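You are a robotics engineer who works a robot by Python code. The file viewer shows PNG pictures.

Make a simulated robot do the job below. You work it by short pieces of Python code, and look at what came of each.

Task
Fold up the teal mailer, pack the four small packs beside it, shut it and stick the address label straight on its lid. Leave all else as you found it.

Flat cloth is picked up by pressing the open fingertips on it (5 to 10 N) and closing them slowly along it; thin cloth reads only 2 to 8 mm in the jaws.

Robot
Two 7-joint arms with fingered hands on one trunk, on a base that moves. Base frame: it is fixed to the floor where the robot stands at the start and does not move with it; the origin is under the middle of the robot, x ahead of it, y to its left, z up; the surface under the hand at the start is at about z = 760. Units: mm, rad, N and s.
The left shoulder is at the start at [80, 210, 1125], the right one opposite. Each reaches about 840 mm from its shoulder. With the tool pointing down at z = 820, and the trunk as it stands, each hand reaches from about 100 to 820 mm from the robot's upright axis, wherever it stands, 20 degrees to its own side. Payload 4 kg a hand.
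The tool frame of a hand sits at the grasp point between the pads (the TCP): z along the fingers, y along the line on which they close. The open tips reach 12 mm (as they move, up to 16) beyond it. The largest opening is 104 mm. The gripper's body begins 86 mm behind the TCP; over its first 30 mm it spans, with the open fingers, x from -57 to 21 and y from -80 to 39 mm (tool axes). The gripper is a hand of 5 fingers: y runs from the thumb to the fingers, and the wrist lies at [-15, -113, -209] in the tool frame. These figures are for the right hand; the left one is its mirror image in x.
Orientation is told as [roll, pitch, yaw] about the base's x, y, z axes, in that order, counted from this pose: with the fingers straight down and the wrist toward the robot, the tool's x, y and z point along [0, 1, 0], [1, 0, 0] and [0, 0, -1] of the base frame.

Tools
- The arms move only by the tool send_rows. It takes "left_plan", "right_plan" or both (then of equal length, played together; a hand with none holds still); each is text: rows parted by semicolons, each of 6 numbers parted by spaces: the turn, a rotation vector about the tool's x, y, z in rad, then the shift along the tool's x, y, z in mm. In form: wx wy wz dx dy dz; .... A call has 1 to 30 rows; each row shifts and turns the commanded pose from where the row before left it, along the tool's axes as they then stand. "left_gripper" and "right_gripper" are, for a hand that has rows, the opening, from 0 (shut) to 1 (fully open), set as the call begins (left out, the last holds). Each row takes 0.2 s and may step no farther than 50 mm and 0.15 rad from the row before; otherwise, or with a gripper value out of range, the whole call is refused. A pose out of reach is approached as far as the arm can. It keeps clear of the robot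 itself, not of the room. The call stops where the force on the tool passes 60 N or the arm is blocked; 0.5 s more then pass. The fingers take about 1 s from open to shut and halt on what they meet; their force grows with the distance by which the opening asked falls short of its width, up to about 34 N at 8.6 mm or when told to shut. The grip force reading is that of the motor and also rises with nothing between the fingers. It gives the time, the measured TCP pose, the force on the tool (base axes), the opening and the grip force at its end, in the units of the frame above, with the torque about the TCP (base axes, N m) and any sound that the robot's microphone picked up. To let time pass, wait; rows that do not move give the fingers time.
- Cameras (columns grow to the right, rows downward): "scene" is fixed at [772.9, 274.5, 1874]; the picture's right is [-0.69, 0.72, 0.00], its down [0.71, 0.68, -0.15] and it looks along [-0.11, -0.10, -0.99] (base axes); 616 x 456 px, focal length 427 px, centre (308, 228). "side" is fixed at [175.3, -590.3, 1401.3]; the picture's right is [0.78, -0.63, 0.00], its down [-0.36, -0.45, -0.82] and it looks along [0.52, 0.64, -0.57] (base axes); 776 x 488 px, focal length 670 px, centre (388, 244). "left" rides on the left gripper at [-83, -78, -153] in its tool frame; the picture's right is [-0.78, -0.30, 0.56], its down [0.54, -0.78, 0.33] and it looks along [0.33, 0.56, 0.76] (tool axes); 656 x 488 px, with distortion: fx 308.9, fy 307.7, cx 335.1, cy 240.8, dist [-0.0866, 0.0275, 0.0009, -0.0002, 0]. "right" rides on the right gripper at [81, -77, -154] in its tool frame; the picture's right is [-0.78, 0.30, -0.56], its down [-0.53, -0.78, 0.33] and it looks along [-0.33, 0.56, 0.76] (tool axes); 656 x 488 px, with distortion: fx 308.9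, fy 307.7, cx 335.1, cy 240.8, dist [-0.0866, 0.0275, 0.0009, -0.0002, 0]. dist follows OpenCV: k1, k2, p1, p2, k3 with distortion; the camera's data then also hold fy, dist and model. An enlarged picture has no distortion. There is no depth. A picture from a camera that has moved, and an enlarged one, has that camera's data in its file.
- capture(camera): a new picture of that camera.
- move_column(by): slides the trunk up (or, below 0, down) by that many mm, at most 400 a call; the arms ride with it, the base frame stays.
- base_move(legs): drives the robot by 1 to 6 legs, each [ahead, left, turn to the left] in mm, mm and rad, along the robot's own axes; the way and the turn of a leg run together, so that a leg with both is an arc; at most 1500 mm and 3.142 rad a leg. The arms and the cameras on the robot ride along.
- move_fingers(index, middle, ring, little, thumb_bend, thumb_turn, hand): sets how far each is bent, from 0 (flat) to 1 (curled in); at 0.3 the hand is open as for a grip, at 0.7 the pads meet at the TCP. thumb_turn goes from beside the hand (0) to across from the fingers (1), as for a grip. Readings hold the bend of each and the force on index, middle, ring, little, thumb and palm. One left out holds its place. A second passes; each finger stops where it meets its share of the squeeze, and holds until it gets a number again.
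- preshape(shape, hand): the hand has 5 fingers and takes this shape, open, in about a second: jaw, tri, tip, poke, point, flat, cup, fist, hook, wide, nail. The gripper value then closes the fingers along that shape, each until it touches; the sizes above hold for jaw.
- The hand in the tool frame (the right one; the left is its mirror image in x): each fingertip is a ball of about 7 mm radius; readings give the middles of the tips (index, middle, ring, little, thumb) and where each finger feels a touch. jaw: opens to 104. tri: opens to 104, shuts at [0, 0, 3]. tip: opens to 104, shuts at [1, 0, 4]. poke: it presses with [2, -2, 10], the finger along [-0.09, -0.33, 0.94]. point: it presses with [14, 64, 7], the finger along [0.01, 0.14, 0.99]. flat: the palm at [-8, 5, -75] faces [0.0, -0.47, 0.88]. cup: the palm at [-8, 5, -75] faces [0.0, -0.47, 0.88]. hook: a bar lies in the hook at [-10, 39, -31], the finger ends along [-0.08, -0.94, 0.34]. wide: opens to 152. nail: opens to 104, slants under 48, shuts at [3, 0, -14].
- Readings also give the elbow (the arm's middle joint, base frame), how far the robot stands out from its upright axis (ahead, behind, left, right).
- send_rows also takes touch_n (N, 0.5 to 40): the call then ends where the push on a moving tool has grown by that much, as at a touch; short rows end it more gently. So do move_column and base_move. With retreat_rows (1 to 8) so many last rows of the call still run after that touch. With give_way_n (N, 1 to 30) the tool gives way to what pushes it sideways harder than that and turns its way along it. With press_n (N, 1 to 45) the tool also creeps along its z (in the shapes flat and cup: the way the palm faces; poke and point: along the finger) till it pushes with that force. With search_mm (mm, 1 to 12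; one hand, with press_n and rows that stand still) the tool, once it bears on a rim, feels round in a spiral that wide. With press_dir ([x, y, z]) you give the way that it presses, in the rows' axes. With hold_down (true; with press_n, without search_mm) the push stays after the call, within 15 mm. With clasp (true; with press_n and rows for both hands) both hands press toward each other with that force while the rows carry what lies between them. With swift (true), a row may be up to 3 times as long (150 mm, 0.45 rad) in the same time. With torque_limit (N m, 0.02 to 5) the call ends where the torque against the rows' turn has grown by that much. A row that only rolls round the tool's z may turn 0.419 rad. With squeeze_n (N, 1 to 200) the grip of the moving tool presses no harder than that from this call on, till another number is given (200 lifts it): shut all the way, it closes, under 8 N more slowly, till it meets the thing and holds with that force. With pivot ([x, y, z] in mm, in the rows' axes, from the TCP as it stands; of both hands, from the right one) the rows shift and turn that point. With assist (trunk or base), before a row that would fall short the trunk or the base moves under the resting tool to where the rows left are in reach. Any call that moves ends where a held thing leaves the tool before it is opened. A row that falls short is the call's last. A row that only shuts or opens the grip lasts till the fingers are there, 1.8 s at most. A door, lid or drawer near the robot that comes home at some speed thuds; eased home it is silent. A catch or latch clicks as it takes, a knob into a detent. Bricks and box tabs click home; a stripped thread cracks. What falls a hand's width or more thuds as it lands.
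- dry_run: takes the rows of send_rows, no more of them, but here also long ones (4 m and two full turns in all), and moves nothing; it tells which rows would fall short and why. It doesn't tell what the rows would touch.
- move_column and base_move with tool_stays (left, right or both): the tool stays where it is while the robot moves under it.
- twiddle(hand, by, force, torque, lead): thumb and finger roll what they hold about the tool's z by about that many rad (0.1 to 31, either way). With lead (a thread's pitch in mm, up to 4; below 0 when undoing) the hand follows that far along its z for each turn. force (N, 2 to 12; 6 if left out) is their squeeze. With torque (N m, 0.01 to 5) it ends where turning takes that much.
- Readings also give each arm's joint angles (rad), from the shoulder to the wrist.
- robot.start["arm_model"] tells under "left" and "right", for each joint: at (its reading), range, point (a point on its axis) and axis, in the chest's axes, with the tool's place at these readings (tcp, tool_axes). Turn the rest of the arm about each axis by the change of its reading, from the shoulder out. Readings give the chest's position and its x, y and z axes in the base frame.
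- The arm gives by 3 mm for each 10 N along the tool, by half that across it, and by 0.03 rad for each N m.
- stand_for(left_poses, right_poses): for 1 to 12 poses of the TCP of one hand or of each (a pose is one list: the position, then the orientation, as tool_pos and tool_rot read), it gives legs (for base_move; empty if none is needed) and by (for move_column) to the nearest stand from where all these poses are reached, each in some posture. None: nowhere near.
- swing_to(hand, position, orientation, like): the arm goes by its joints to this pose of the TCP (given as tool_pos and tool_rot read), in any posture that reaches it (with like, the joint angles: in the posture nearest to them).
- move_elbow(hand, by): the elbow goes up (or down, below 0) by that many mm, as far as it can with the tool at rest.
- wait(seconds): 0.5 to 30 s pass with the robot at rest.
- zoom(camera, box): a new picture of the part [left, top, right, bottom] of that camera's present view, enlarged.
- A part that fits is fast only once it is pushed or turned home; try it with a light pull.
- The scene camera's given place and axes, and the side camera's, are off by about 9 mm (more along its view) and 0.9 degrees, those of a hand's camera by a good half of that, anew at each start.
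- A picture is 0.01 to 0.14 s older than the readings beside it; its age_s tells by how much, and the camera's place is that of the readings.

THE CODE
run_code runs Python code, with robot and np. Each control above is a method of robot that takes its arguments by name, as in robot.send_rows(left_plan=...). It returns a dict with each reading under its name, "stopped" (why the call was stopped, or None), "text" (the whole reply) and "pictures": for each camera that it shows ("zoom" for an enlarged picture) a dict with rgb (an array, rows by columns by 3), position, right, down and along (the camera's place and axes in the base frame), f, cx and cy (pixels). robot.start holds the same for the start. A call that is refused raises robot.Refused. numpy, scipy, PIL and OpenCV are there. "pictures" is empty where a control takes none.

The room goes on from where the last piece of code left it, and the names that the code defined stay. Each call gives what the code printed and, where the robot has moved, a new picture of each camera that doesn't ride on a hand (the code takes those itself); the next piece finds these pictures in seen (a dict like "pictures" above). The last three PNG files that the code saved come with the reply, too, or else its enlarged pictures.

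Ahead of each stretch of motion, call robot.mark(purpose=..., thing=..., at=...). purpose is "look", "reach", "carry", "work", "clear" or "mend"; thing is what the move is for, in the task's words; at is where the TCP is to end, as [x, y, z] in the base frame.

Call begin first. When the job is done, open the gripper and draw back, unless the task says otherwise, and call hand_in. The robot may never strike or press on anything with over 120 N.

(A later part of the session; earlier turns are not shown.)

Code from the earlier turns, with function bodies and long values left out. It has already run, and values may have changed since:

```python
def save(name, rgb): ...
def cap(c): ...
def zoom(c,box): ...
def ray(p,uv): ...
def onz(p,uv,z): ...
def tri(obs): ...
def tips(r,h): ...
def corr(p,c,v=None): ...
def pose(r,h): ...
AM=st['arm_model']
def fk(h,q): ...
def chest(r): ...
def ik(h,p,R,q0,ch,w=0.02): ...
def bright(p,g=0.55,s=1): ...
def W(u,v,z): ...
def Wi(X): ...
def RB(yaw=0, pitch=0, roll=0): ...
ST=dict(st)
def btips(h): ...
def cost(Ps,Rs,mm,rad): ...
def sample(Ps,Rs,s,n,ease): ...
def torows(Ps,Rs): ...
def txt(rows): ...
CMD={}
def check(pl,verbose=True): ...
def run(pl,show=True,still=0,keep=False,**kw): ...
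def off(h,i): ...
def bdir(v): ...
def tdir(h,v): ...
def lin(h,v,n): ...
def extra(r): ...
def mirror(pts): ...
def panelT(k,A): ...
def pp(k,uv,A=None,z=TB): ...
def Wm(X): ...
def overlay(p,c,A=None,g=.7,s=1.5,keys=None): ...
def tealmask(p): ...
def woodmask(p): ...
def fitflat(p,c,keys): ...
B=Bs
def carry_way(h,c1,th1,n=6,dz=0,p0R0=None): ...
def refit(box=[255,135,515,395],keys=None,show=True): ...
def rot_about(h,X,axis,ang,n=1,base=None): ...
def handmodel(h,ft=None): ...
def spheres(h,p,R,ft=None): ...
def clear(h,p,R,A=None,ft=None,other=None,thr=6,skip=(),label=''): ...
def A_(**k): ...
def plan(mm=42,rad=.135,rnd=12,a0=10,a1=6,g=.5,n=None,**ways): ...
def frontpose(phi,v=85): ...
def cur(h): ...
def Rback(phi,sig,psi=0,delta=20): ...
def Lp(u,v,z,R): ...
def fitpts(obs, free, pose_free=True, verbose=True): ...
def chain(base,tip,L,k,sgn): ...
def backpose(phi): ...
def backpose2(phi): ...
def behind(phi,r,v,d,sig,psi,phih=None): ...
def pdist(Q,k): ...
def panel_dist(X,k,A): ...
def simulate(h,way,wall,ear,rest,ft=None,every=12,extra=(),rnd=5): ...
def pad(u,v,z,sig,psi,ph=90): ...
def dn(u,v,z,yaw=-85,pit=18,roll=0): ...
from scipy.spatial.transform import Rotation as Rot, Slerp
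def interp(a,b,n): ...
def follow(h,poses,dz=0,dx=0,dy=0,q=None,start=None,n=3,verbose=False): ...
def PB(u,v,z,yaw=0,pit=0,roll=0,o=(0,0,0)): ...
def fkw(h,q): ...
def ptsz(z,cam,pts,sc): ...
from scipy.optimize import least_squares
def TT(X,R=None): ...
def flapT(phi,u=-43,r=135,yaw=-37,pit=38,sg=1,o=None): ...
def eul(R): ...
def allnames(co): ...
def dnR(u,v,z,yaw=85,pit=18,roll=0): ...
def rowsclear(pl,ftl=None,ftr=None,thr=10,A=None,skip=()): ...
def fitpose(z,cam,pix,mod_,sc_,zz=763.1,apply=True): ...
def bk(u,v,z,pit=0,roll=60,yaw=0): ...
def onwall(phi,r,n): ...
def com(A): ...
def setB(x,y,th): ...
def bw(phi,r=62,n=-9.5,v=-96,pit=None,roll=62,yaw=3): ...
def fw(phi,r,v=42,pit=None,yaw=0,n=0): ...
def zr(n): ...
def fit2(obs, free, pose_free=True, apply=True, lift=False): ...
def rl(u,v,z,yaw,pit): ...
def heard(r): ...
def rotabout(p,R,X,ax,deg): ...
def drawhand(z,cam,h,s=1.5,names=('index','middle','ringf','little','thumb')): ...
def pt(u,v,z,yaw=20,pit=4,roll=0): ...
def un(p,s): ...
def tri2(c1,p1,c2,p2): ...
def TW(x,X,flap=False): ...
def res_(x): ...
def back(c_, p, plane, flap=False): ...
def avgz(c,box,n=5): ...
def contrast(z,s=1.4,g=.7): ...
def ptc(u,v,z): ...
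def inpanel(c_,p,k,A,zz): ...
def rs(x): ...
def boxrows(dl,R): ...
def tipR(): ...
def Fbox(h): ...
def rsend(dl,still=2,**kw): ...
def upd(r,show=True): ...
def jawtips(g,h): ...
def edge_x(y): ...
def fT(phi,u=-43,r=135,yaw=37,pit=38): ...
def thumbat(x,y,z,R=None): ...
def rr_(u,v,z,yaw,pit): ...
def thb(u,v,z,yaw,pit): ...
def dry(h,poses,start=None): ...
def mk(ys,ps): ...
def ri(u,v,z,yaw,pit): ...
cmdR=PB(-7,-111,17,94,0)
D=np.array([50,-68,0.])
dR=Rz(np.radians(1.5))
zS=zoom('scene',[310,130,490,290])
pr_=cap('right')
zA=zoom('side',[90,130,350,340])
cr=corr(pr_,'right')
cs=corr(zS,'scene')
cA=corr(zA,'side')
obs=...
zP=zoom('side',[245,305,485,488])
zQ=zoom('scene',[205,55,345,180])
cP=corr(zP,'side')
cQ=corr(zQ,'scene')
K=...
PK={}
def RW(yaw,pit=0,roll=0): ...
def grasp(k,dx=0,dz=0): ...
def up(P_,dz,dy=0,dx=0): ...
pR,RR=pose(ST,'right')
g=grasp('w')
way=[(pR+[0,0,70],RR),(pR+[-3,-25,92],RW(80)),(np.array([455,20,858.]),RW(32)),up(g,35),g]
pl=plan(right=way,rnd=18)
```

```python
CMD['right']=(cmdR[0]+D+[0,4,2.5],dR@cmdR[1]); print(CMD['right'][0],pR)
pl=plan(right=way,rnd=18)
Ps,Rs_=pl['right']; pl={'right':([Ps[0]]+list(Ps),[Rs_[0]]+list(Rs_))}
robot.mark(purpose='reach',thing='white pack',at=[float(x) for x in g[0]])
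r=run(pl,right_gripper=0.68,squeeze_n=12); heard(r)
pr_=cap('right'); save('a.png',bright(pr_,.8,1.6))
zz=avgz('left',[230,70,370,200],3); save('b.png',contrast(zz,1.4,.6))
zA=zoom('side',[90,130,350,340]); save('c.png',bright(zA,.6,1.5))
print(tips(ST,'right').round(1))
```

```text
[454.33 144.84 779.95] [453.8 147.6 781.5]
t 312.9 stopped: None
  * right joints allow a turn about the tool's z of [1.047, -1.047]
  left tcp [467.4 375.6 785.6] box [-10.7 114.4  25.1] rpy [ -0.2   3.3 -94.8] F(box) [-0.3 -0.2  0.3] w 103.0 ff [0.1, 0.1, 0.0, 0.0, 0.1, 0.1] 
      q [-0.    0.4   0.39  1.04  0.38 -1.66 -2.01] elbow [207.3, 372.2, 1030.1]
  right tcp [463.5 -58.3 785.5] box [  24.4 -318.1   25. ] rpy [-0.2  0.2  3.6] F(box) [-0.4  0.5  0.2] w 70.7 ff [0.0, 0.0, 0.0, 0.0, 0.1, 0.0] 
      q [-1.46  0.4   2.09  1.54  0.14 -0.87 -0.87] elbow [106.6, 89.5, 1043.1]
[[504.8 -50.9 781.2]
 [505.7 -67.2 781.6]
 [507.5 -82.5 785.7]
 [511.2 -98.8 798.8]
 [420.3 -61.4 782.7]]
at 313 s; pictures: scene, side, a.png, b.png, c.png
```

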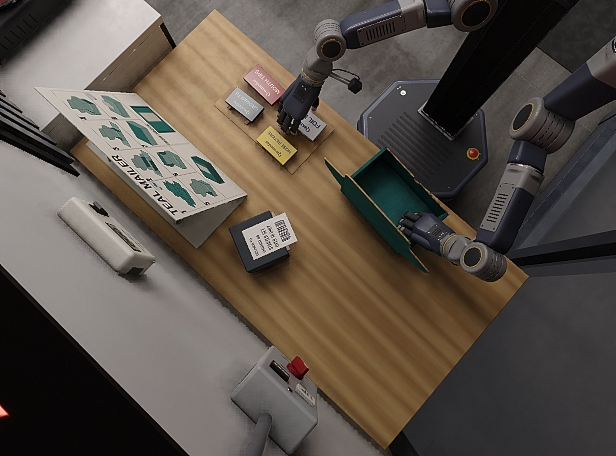

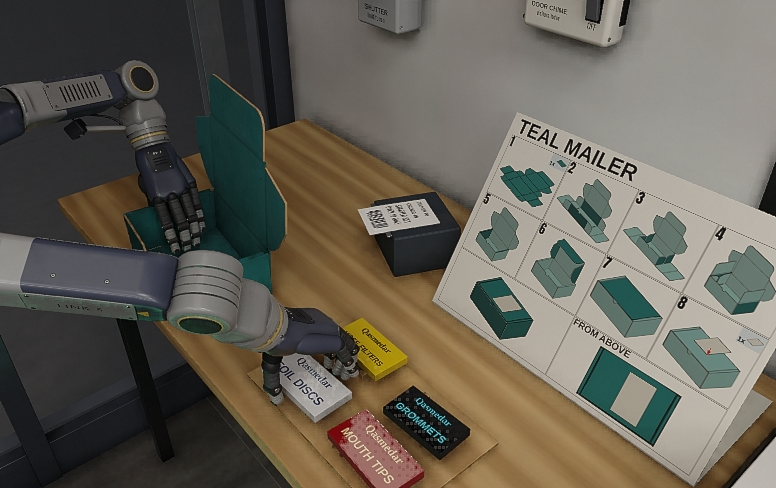

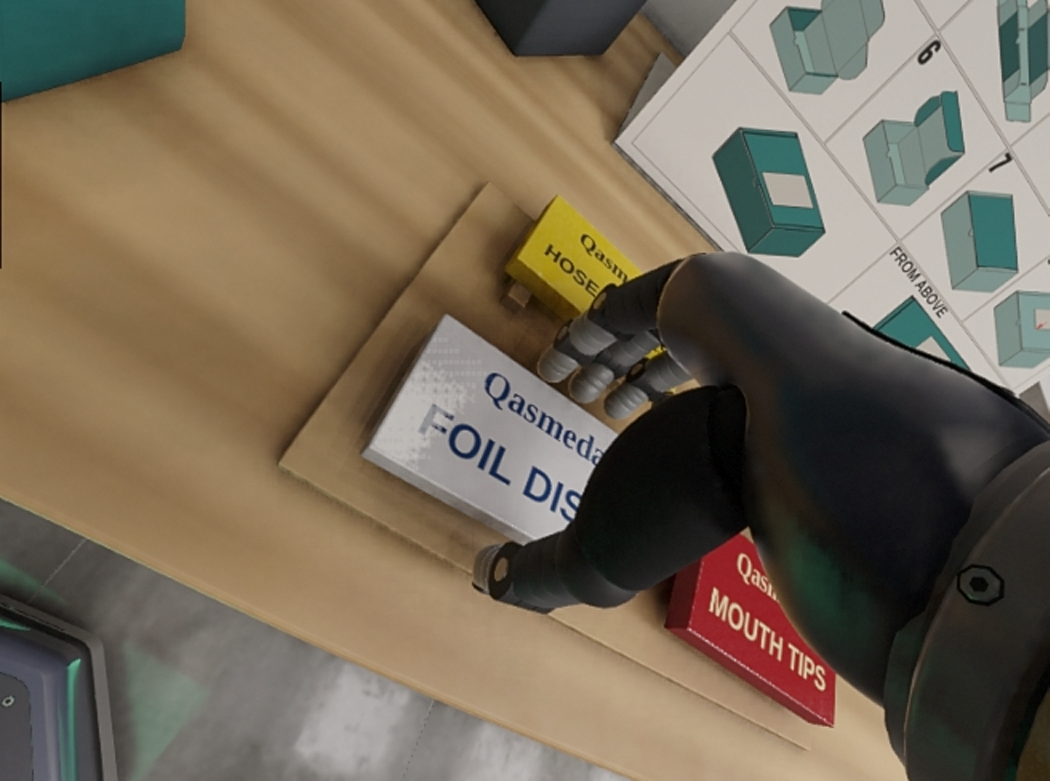

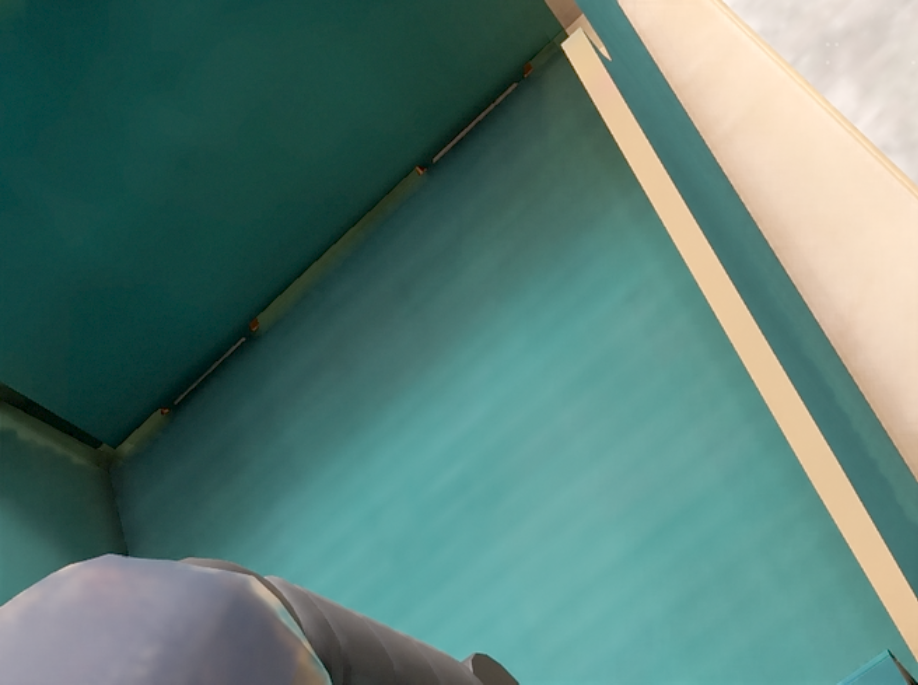

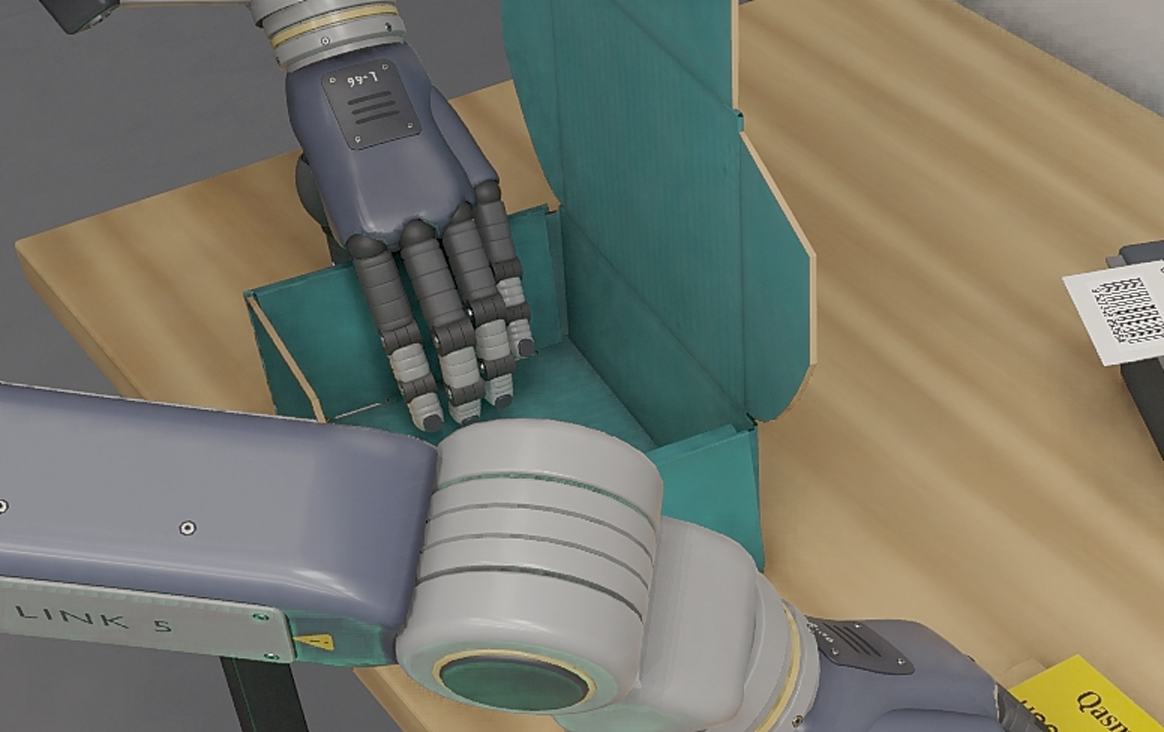

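```python
STK=(3,-18)
def grip(k,dx=0):
    g=grasp(k,dx); pl=plan(right=[g],n=2)
    robot.mark(purpose='reach',thing={'w':'white','r':'red','y':'yellow','k':'black'}[k]+' pack',at=[float(x) for x in g[0]])
    r=run(pl,show=False,right_gripper=0.0,squeeze_n=12,still=3); heard(r)
    print('grip',r['stopped'],'w',ST['right_gripper_width'],ST['right_finger forces'],'F',ST['right_ft_force'],'tcp',ST['right_tool_pos'])
    return r
r=grip('w')
print(ST['right_touch'],ST['right_fingertips'])
def carry_way(k,zfloor):
    p,R=pose(ST,'right'); off=p[2]-(PK[k]['z']-PK[k]['t'])
    zt=zfloor+off+1.8
    e=PB(STK[0],STK[1]+2,zt,0,0)
    w=[(p+[0,0,16],R)]
    if p[1]<-120: w.append((np.array([p[0]*.6+.4*465,-60,838.]),R))
    w+=[PB(0,-185,110,0,0),PB(STK[0],STK[1]-25,112,0,0),PB(STK[0],STK[1]+2,zt+35,0,0),e]
    return w
way=carry_way('w',2.7); pl=plan(right=way,rnd=20); check(pl); rowsclear(pl,thr=8)
```

```text
grip None w 51.7 [5.0, 3.0, 1.9, 0.0, 9.9, 0.0] F [-0.5, 0.3, 0.7] tcp [463.2, -59.2, 782.7]
[[6.1, 28.7, 4.6], [-11.4, 28.0, 4.4], [-27.1, 26.9, 0.0], None, [1.1, -29.1, 2.8]] [[5.8, 33.1, 4.5], [-11.6, 32.8, 4.0], [-27.9, 34.0, -0.2], [-42.4, 30.8, -11.8], [0.6, -33.8, 3.8]]
right 13 rows; max err 0.0 0.0 elbow ymax 257.0 wrist ymax 240.0 elbow zmin 1044.0 q end [-1.23  1.26  2.55  1.06 -0.66  0.15 -0.95]
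every row is in reach
right fingertips at the last pose, as now bent (base frame): [[502.0, 247.0, 769.0], [500.0, 230.0, 769.0], [499.0, 213.0, 773.0], [495.0, 199.0, 785.0], [435.0, 248.0, 770.0]]
0 r [  24. -319.   22.] hands 301 (cam-middle) {}
1 r [  23. -312.   35.] hands 298 (cam-middle) {}
2 r [  19. -288.   54.] hands 284 (cam-middle) {}
3 r [  12. -253.   74.] hands 263 (cam-palm) {}
4 r [   6. -218.   92.] hands 238 (cam-palm) {}
5 r [   1. -180.  107.] hands 214 (cam-palm) {}
6 r [   1. -140.  111.] hands 179 (index_tip-ringf) {}
7 r [  2. -99. 111.] hands 140 (index_tip-ringf) {}
8 r [  3. -59. 109.] hands 101 (index_tip-ringf) {}
9 r [  3. -31.  82.] hands 68 (index_tip-ringf) {}
10 r [  3. -20.  52.] hands 53 (index-ringf) {}
11 r [  3. -17.  33.] hands 49 (index-ringf) {}
12 r [  3. -16.  21.] hands 48 (index-ringf) {'index_tip/base': 6, 'middle_tip/base': 7, 'thumb_tip/base': 6}
13 r [  3. -16.  13.] hands 46 (index-ringf) {'index/base': 5, 'index_tip/base': -1, 'middle/base': 5, 'middle_tip/base': -1, 'ringf_tip/base': 3, 'thumb/base': 7, 'thumb_tip/base': -2, 'index/table': 8, 'index_tip/table': 1, 'middle/table': 7, 'middle_tip/table': 2, 'ringf_tip/table': 6, 'thumb_tip/table': 1}
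at 314 s; pictures: scene, side
```

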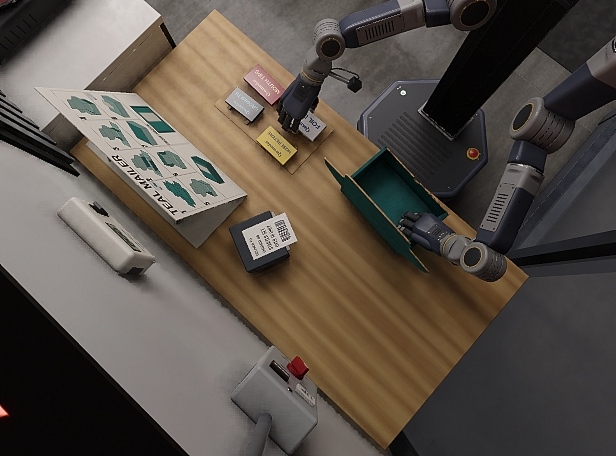

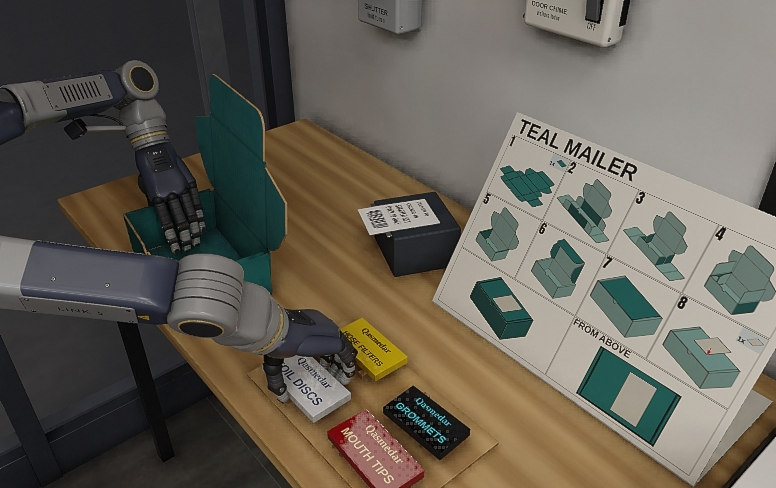

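```python
def carry_way(k,zt):
    p,R=pose(ST,'right')
    w=[(p+[0,0,16],R)]
    if p[1]<-120: w.append((np.array([p[0]*.6+.4*465,-70,836.]),R))
    w+=[PB(0,-190,110,0,0),PB(STK[0],STK[1]-12,114,0,0),PB(STK[0],STK[1]+2,zt+30,0,0),PB(STK[0],STK[1]+2,zt,0,0)]
    return w
way=carry_way('w',15); pl=plan(right=way,rnd=20); print([Wi(p).round().tolist() for p in pl['right'][0]])
robot.mark(purpose='carry',thing='white pack (into the teal mailer)',at=[float(x) for x in way[-1][0]])
r=run(pl); heard(r)
pr_=cap('right'); save('a.png',overlay(pr_,'right',s=1.6))
zz=cap('left'); save('b.png',bright(zz,.6,1.5))
```

```text
[[24.0, -319.0, 22.0], [23.0, -312.0, 35.0], [18.0, -288.0, 55.0], [12.0, -252.0, 75.0], [5.0, -216.0, 95.0], [1.0, -178.0, 109.0], [1.0, -137.0, 111.0], [2.0, -96.0, 112.0], [3.0, -55.0, 112.0], [3.0, -26.0, 88.0], [3.0, -19.0, 55.0], [3.0, -17.0, 35.0], [3.0, -16.0, 23.0], [3.0, -16.0, 15.0]]
t 317.5 stopped: None
  * right_touch [[6.5, 27.9, 4.4], [-9.8, 29.3, 7.2], [-27.5, 27.2, 0.0], None, [1.0, -30.1, 4.5]]
  * right joints allow a turn about the tool's z of [1.222, 0.0]
  left tcp [467.2 376.  785.3] box [-10.9 114.8  24.8] rpy [ -0.2   3.3 -94.8] F(box) [ 0.1  0.  -0.8] w 103.0 ff [0.0, 0.1, 0.1, 0.0, 0.0, 0.0] 
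      q [-0.01  0.4   0.39  1.04  0.38 -1.66 -2.01] elbow [207.3, 372.2, 1030.1]
  right tcp [468.  245.1 775.2] box [  1.7 -15.5  14.8] rpy [-0.1  0.  -5.2] F(box) [ 2.  -0.   3.5] w 50.7 ff [5.8, 6.2, 1.6, 0.0, 12.7, 0.1] 
      q [-1.49  1.02  2.09  1.08 -1.72 -0.3   0.65] elbow [115.0, 223.5, 1168.6]
at 317 s; pictures: scene, side, a.png, b.png
```

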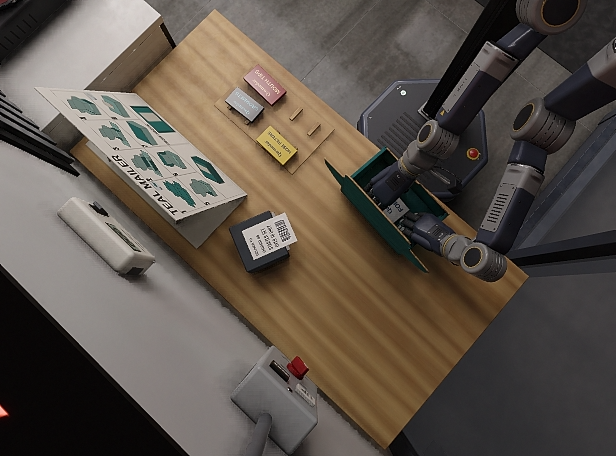

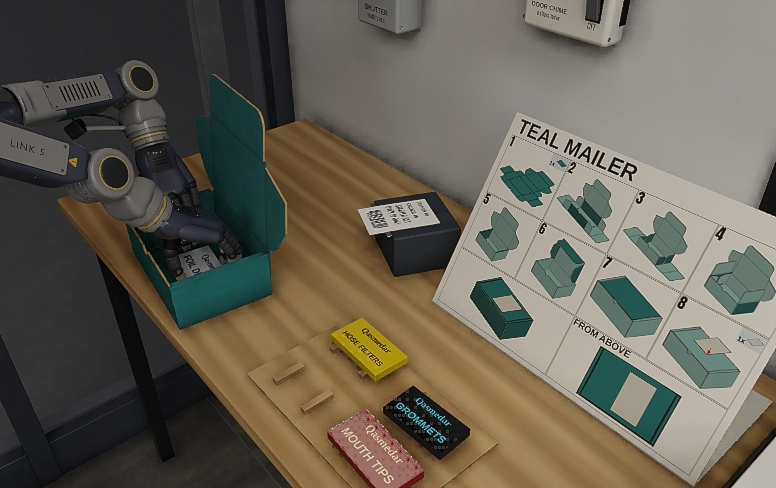

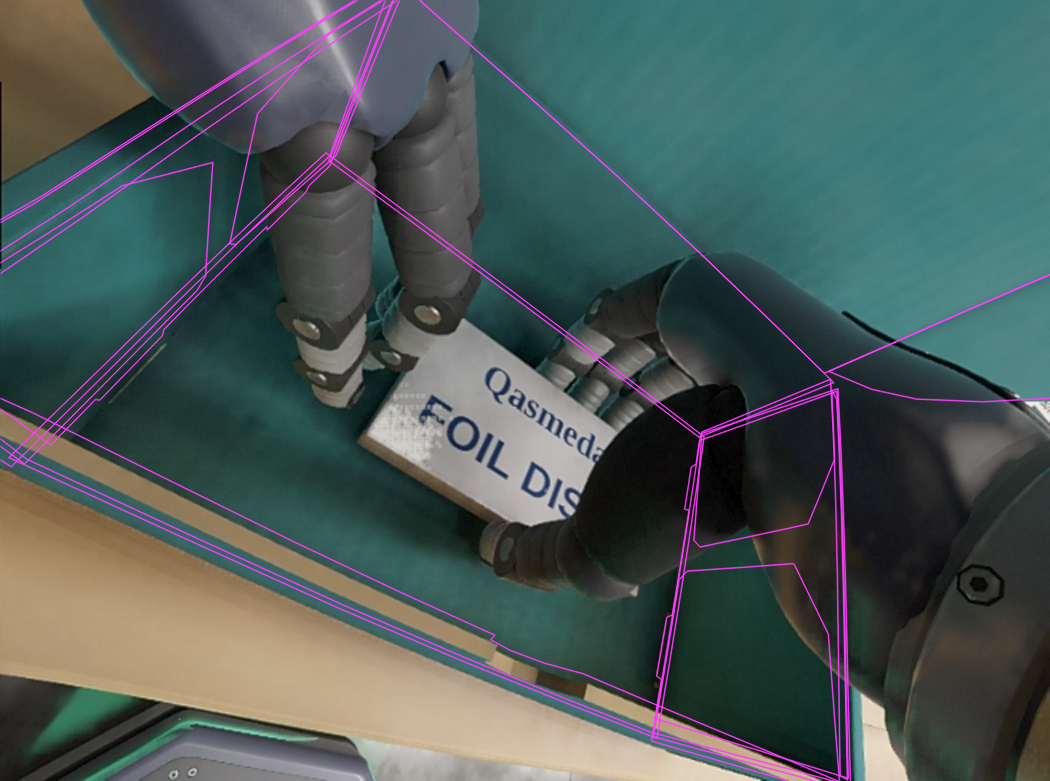

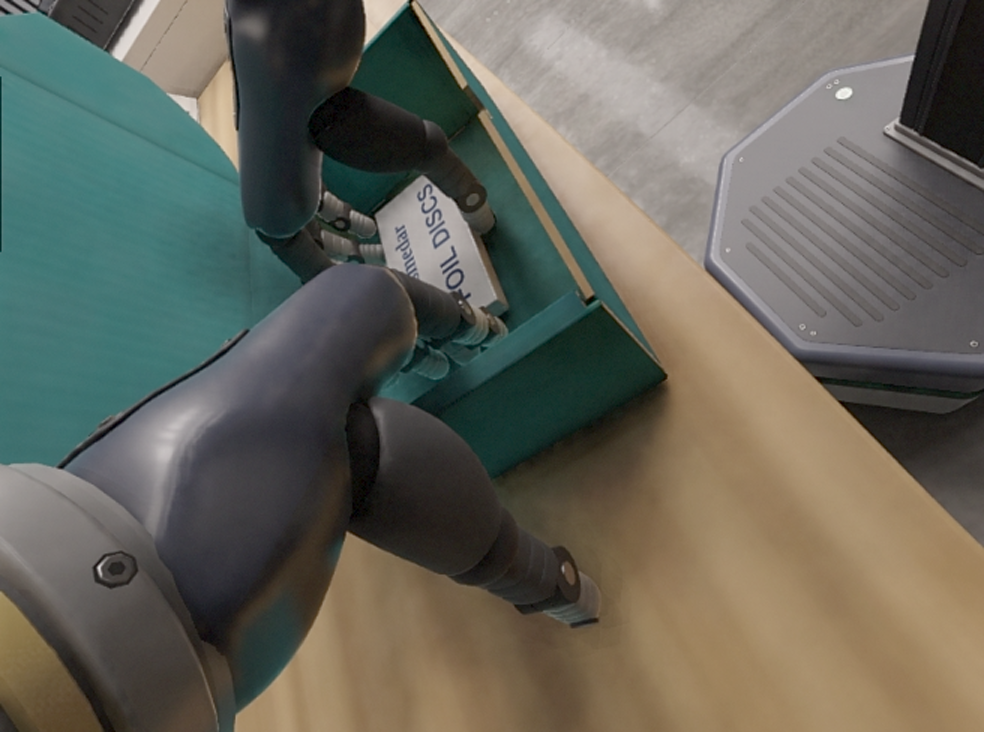

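```python
p,R=pose(ST,'right')
way=[PB(STK[0],STK[1]+2,60,0,0),PB(0,STK[1]-20,108,0,0),PB(-5,-110,112,0,0)]
pl=plan(right=way,rnd=20,a0=6); Ps,Rs_=pl['right']; pl={'right':([Ps[0]]+list(Ps),[Rs_[0]]+list(Rs_))}
robot.mark(purpose='clear',thing='white pack',at=[float(x) for x in way[-1][0]])
r=run(pl,right_gripper=0.66); heard(r)
robot.mark(purpose='reach',thing='red pack (elbow back down to its own side on the way)',at=[float(x) for x in grasp('r')[0]])
r=robot.move_elbow(hand='right',by=-160); CMD.clear(); upd(r); print(r['text'][-300:])
```

```text
t 321.1 stopped: None
  * right joints allow a turn about the tool's z of [0.175, -3.142]
  left tcp [467.4 376.1 785.4] box [-10.7 114.9  24.9] rpy [ -0.2   3.3 -94.8] F(box) [-0.   0.2  0. ] w 103.0 ff [0.0, 0.0, 0.1, 0.1, 0.1, 0.0] 
      q [-0.    0.4   0.39  1.04  0.38 -1.66 -2.01] elbow [208.8, 372.9, 1032.1]
  right tcp [452.9 148.8 873.1] box [  -4.7 -112.8  112.6] rpy [ 0.   0.1 -5.2] F(box) [ 0.  -0.1 -0.1] w 69.1 ff [0.1, 0.1, 0.0, 0.1, 0.0, 0.0] 
      q [-1.63  1.15  2.11  1.67 -0.8  -0.51 -0.36] elbow [74.2, 238.4, 1200.8]
t 322.4 stopped: None
  * right hand out of reach, approached as far as the arm can row 1
  left tcp [466.9 376.2 785.4] box [-11.2 114.9  24.9] rpy [ -0.2   3.3 -94.8] F(box) [-0.5  0.3 -0.3] w 103.0 ff [0.0, 0.0, 0.0, 0.0, 0.0, 0.0] 
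      q [-0.    0.4   0.39  1.04  0.38 -1.66 -2.01] elbow [208.8, 372.9, 1032.1]
  right tcp [452.9 148.4 873. ] box [  -4.7 -113.2  112.5] rpy [-0.2  0.1 -5.1] F(box) [-0.   0.2 -0.1] w 69.1 ff [0.0, 0.0, 0.0, 0.0, 0.1, 0.0] 
      q [-1.85  0.7   1.79  1.67 -0.78 -0.87  0.18] elbow [36.0, 143.9, 1088.3]
 out of reach, approached as far as the arm can: row 1
trunk travel left (down, up): [-689.0, 151.0]
robot x, y, heading: [29.6, 170.7, -0.003]
stands out: [510.0, 270.0, 361.0, 296.0]
chest position: [31.3, 172.7, 1313.6]
chest axes: [[1.0, 0.0, -0.0018], [0.0, 1.0, -0.0006], [0.0018, 0.0006, 1.0]]
at 322 s; pictures: scene, side
```

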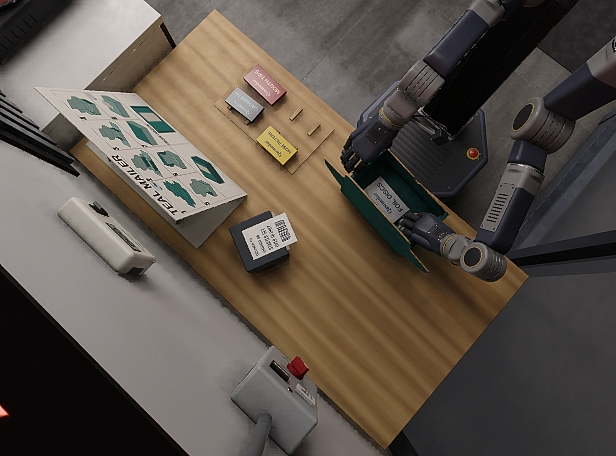

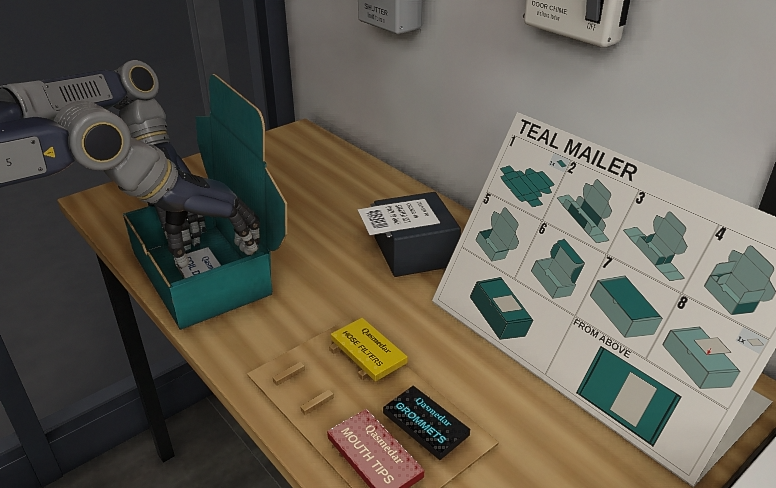

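```python
def scan(h,P_,q0,step=12,n=22,sg=1):
    cp,cR=chest(ST); pl_=cR.T@(P_[0]-cp); Rl=cR.T@P_[1]; lo,hi=np.array(AM[h]['range']).T
    q,_,_,_=ik(h,*P_,q0,chest(ST)); a,b,pts,_=fk(h,q); S,E,Wp=pts[1],pts[3],pts[5]; ax=(Wp-S)/np.linalg.norm(Wp-S); out=[]
    for i in range(n):
        Et=S+Rot.from_rotvec(ax*np.radians(step*i*sg)).apply(E-S)
        def f(x):
            a,b,pts,_=fk(h,x); return np.r_[(a-pl_)/20,5*Rot.from_matrix(Rl.T@b).as_rotvec(),(pts[3]-Et)/300,0.005*(x-q)]
        q=least_squares(f,q).x; a,b,pts,_=fk(h,q); m=np.minimum(q-lo,hi-q)
        print(i*step*sg,q.round(2),(pts[3]@cR.T+cp).round(),'margin',m.min().round(2),m.argmin()+1)
g=grasp('r',-2.5)
res,q=follow('right',[PB(0,-200,105,0,0),up(g,45),g],verbose=True)
scan('right',g,q,step=8,n=8,sg=1); scan('right',g,q,step=8,n=8,sg=-1)
```

```text
(0, 175, 1, np.float64(0.14)) [-1.72  0.77  2.04  1.79 -0.46 -0.8  -0.36] [  59.  171. 1104.] [ 336.   57. 1075.]
(0, 128, 1, np.float64(0.4)) [-1.46 -0.11  2.    1.54  0.45 -1.03 -0.61] [  88.  -62. 1015.] [ 347. -213. 1038.]
(0, -65, 1, np.float64(0.5)) [-1.36 -0.15  1.83  1.39  0.51 -0.87 -0.63] [  82.  -74. 1016.] [ 347. -213.  993.]
0 [-1.34 -0.16  1.8   1.39  0.52 -0.86 -0.61] [  80.  -78. 1017.] margin 0.52 1
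8 [-1.65 -0.08  2.21  1.39  0.47 -0.91 -0.71] [  94.  -53. 1014.] margin 0.22 1
16 [-2.98 -0.06  3.65  1.39  0.43 -0.94 -0.81] [ 110.  -29. 1013.] margin -1.11 1
24 [-3.61 -0.13  4.38  1.39  0.38 -0.98 -0.91] [ 129.   -7. 1015.] margin -1.81 3
32 [-3.72 -0.22  4.6   1.39  0.32 -1.01 -1.01] [ 150.   12. 1020.] margin -2.03 3
40 [-3.74 -0.31  4.72  1.39  0.27 -1.04 -1.11] [ 173.   29. 1028.] margin -2.16 3
48 [-3.72 -0.4   4.82  1.39  0.21 -1.06 -1.21] [ 196.   43. 1038.] margin -2.25 3
56 [-3.69 -0.48  4.9   1.39  0.15 -1.07 -1.31] [ 220.   53. 1050.] margin -2.33 3
0 [-1.34 -0.16  1.8   1.39  0.52 -0.86 -0.61] [  80.  -78. 1017.] margin 0.52 1
-8 [-1.28 -0.25  1.63  1.39  0.55 -0.82 -0.51] [  69. -104. 1023.] margin 0.59 1
-16 [-1.28 -0.34  1.52  1.39  0.59 -0.77 -0.4 ] [  61. -130. 1031.] margin 0.59 1
-24 [-1.3  -0.43  1.43  1.39  0.62 -0.72 -0.29] [  56. -157. 1042.] margin 0.57 1
-32 [-1.34 -0.52  1.36  1.39  0.64 -0.67 -0.18] [  54. -182. 1055.] margin 0.53 1
-40 [-1.38 -0.6   1.28  1.39  0.65 -0.61 -0.06] [  56. -207. 1070.] margin 0.49 1
-48 [-1.42 -0.69  1.21  1.39  0.65 -0.56  0.07] [  62. -230. 1086.] margin 0.44 1
-56 [-1.47 -0.77  1.14  1.39  0.63 -0.51  0.21] [  70. -251. 1104.] margin 0.38 2
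at 322 s; pictures: none, as the robot has not moved
```

```python
CMD.clear(); g=grasp('r',-2.5,0.5)
way=[PB(0,-215,104,0,0),up(g,38,12),up(g,22),g]
pl=plan(right=way,rnd=15); t_=robot.dry_run(right_plan=txt(torows(*pl['right'])))['text']; print(t_)
robot.mark(purpose='reach',thing='red pack',at=[float(x) for x in g[0]])
if t_.startswith('every row'):
    r=run(pl,right_gripper=0.64); heard(r)
    pr_=cap('right'); save('a.png',bright(pr_,.7,1.6)); print(tips(ST,'right').round(1))
```

```text
every row is in reach
right fingertips at the last pose, as now bent (base frame): [[504.0, -194.0, 779.0], [504.0, -211.0, 779.0], [503.0, -228.0, 783.0], [504.0, -242.0, 796.0], [419.0, -198.0, 780.0]]
t 326.1 stopped: None
  * right_touch [None, [-11.3, 51.7, 0.5], None, None, None]
  * right joints allow a turn about the tool's z of [3.491, -1.047]
  left tcp [467.8 375.9 784.4] box [-10.3 114.7  23.9] rpy [ -0.2   3.3 -94.8] F(box) [1.1 0.4 0.5] w 103.0 ff [0.0, 0.0, 0.0, 0.0, 0.0, 0.1] 
      q [-0.    0.4   0.39  1.04  0.38 -1.66 -2.01] elbow [207.1, 372.3, 1027.5]
  right tcp [ 462.7 -198.9  783.5] box [  36.3 -458.2   23. ] rpy [-0.1 -0.2 -1.3] F(box) [ 0.  -0.1  0.2] w 66.4 ff [0.1, 0.4, 0.0, 0.0, 0.1, 0.0] 
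      q [-1.36 -0.13  1.85  1.39  0.5  -0.87 -0.65] elbow [86.9, -64.1, 1013.7]
[[ 503.  -193.2  779.8]
 [ 502.7 -210.3  779.1]
 [ 502.8 -227.6  784. ]
 [ 503.2 -241.9  797.3]
 [ 421.8 -198.4  780.5]]
at 326 s; pictures: scene, side, a.png
```

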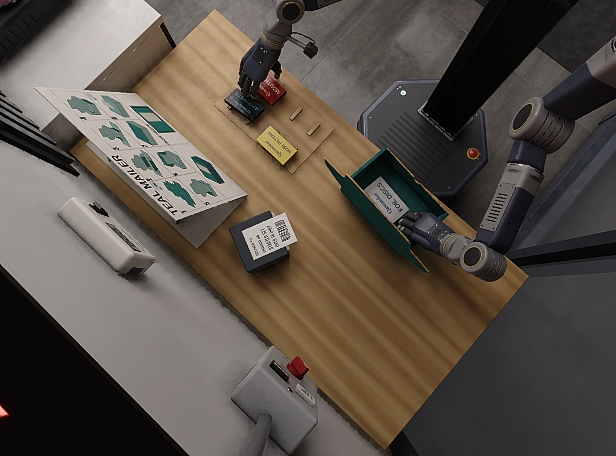

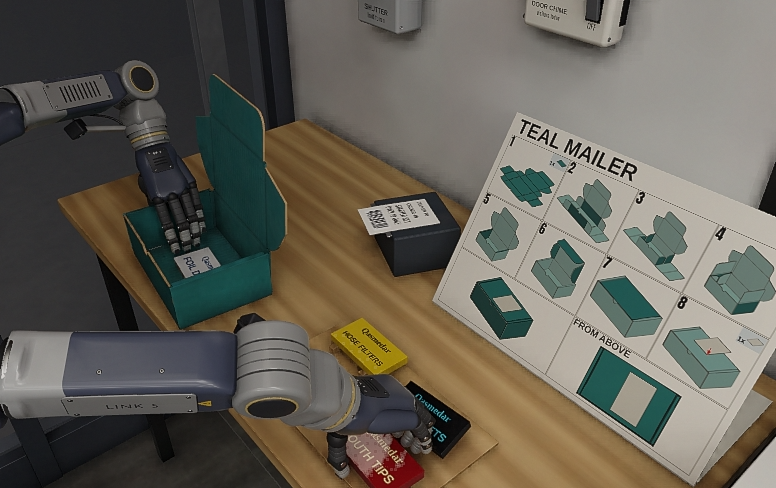

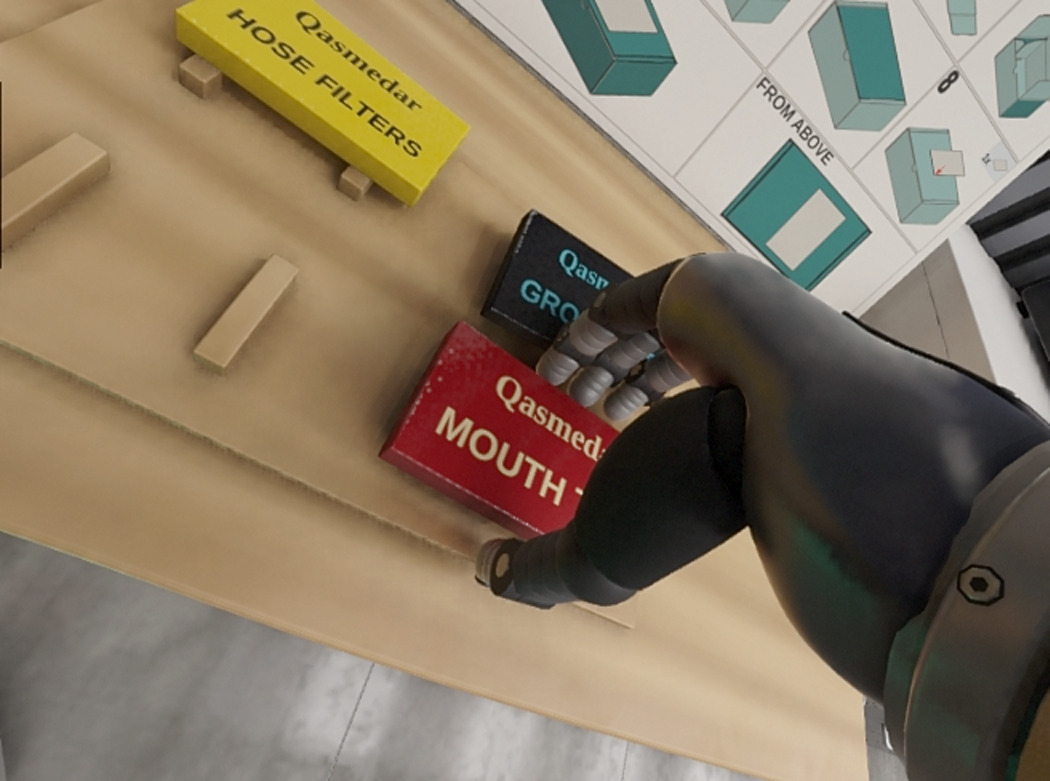

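```python
r=grip('r',-1)
robot.mark(purpose='carry',thing='red pack (into the teal mailer)',at=[float(x) for x in PB(STK[0],STK[1]+2,26,0,0)[0]])
r=robot.move_elbow(hand='right',by=60); CMD.clear(); upd(r)
off=ST['right_tool_pos'][2]-(PK['r']['z']-11.5); print('off',off)
way=carry_way('r',2.7+12.3+off+2.2); pl=plan(right=way,rnd=20); print([Wi(p).round().tolist() for p in pl['right'][0]])
check(pl)
```

```text
grip None w 49.3 [6.4, 3.5, 1.7, 0.0, 11.7, 0.0] F [-0.6, 0.6, -0.1] tcp [462.2, -200.4, 783.6]
t 328.8 stopped: None
  * right_touch [[5.5, 27.2, 4.2], [-11.2, 26.2, 3.9], [-28.9, 25.6, 0.2], None, [-0.5, -28.7, 2.5]]
  left tcp [466.9 375.8 786.1] box [-11.2 114.5  25.6] rpy [ -0.2   3.3 -94.8] F(box) [ 0.2 -0.2 -0.6] w 103.0 ff [0.0, 0.0, 0.0, 0.0, 0.1, 0.1] 
      q [-0.    0.4   0.39  1.04  0.38 -1.66 -2.01] elbow [207.1, 372.3, 1027.5]
  right tcp [ 462.4 -203.6  784.4] box [  36.4 -462.9   23.9] rpy [ 0.2  0.3 -1.4] F(box) [ 0.2 -0.1  0.9] w 48.4 ff [6.2, 3.2, 1.8, 0.0, 11.4, 0.0] 
      q [-1.38 -0.61  1.28  1.39  0.66 -0.62 -0.07] elbow [54.0, -210.7, 1070.0]
off 9.306164934796357
[[36.0, -463.0, 24.0], [36.0, -454.0, 36.0], [33.0, -426.0, 50.0], [30.0, -386.0, 60.0], [27.0, -346.0, 71.0], [21.0, -307.0, 81.0], [14.0, -268.0, 91.0], [7.0, -228.0, 101.0], [1.0, -188.0, 109.0], [1.0, -147.0, 111.0], [2.0, -106.0, 112.0], [2.0, -65.0, 113.0], [3.0, -29.0, 98.0], [3.0, -19.0, 67.0], [3.0, -17.0, 46.0], [3.0, -16.0, 34.0], [3.0, -16.0, 27.0]]
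right 16 rows; max err 0.0 0.0 elbow ymax 42.0 wrist ymax 240.0 elbow zmin 1013.0 q end [-1.2   0.34  0.53  1.11 -0.72 -1.01  1.02]
every row is in reach
right fingertips at the last pose, as now bent (base frame): [[501.0, 250.0, 783.0], [499.0, 233.0, 783.0], [497.0, 216.0, 787.0], [493.0, 202.0, 799.0], [435.0, 250.0, 784.0]]
at 329 s; pictures: scene, side
```

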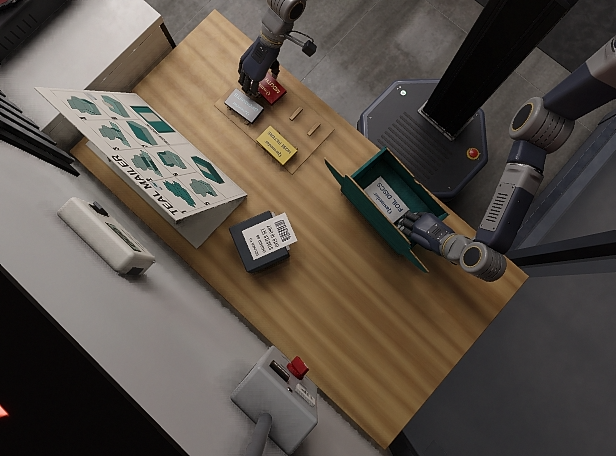

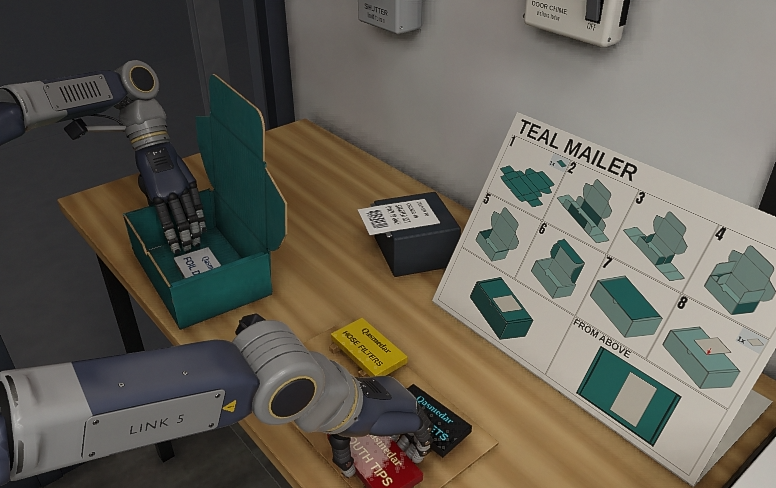

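```python
STK=(2,-18)
way=carry_way('r',26.5); pl=plan(right=way,rnd=20)
r=run(pl); heard(r)
zz=zoom('left',[200,60,420,260]); save('b.png',bright(zz,.6,1.4))
zP=zoom('side',[300,305,500,470]); save('a.png',bright(zP,.8,1.4))
zQ=zoom('scene',[205,55,345,180]); save('c.png',bright(zQ,.8,1.6))
```

```text
t 333.1 stopped: None
  * right_touch [[5.5, 27.3, 4.0], [-10.9, 26.1, 3.7], [-27.0, 25.9, 0.3], None, [0.2, -29.2, 3.4]]
  * right joints allow a turn about the tool's z of [1.222, -2.443]
  left tcp [467.4 376.  785.9] box [-10.7 114.8  25.4] rpy [ -0.3   3.3 -94.7] F(box) [ 0.3 -0.1  0. ] w 103.0 ff [0.0, 0.1, 0.1, 0.0, 0.0, 0.0] 
      q [-0.01  0.4   0.39  1.04  0.38 -1.66 -2.01] elbow [207.1, 372.3, 1027.5]
  right tcp [468.  246.3 787.6] box [  1.5 -14.3  27.1] rpy [ 0.1  0.  -5. ] F(box) [-0.4 -0.2 -0.1] w 48.4 ff [6.2, 3.0, 2.6, 0.1, 11.6, 0.0] 
      q [-1.29  0.35  0.65  1.13 -0.75 -1.    1.  ] elbow [121.4, 45.7, 1025.1]
at 333 s; pictures: scene, side, b.png, a.png, c.png
```

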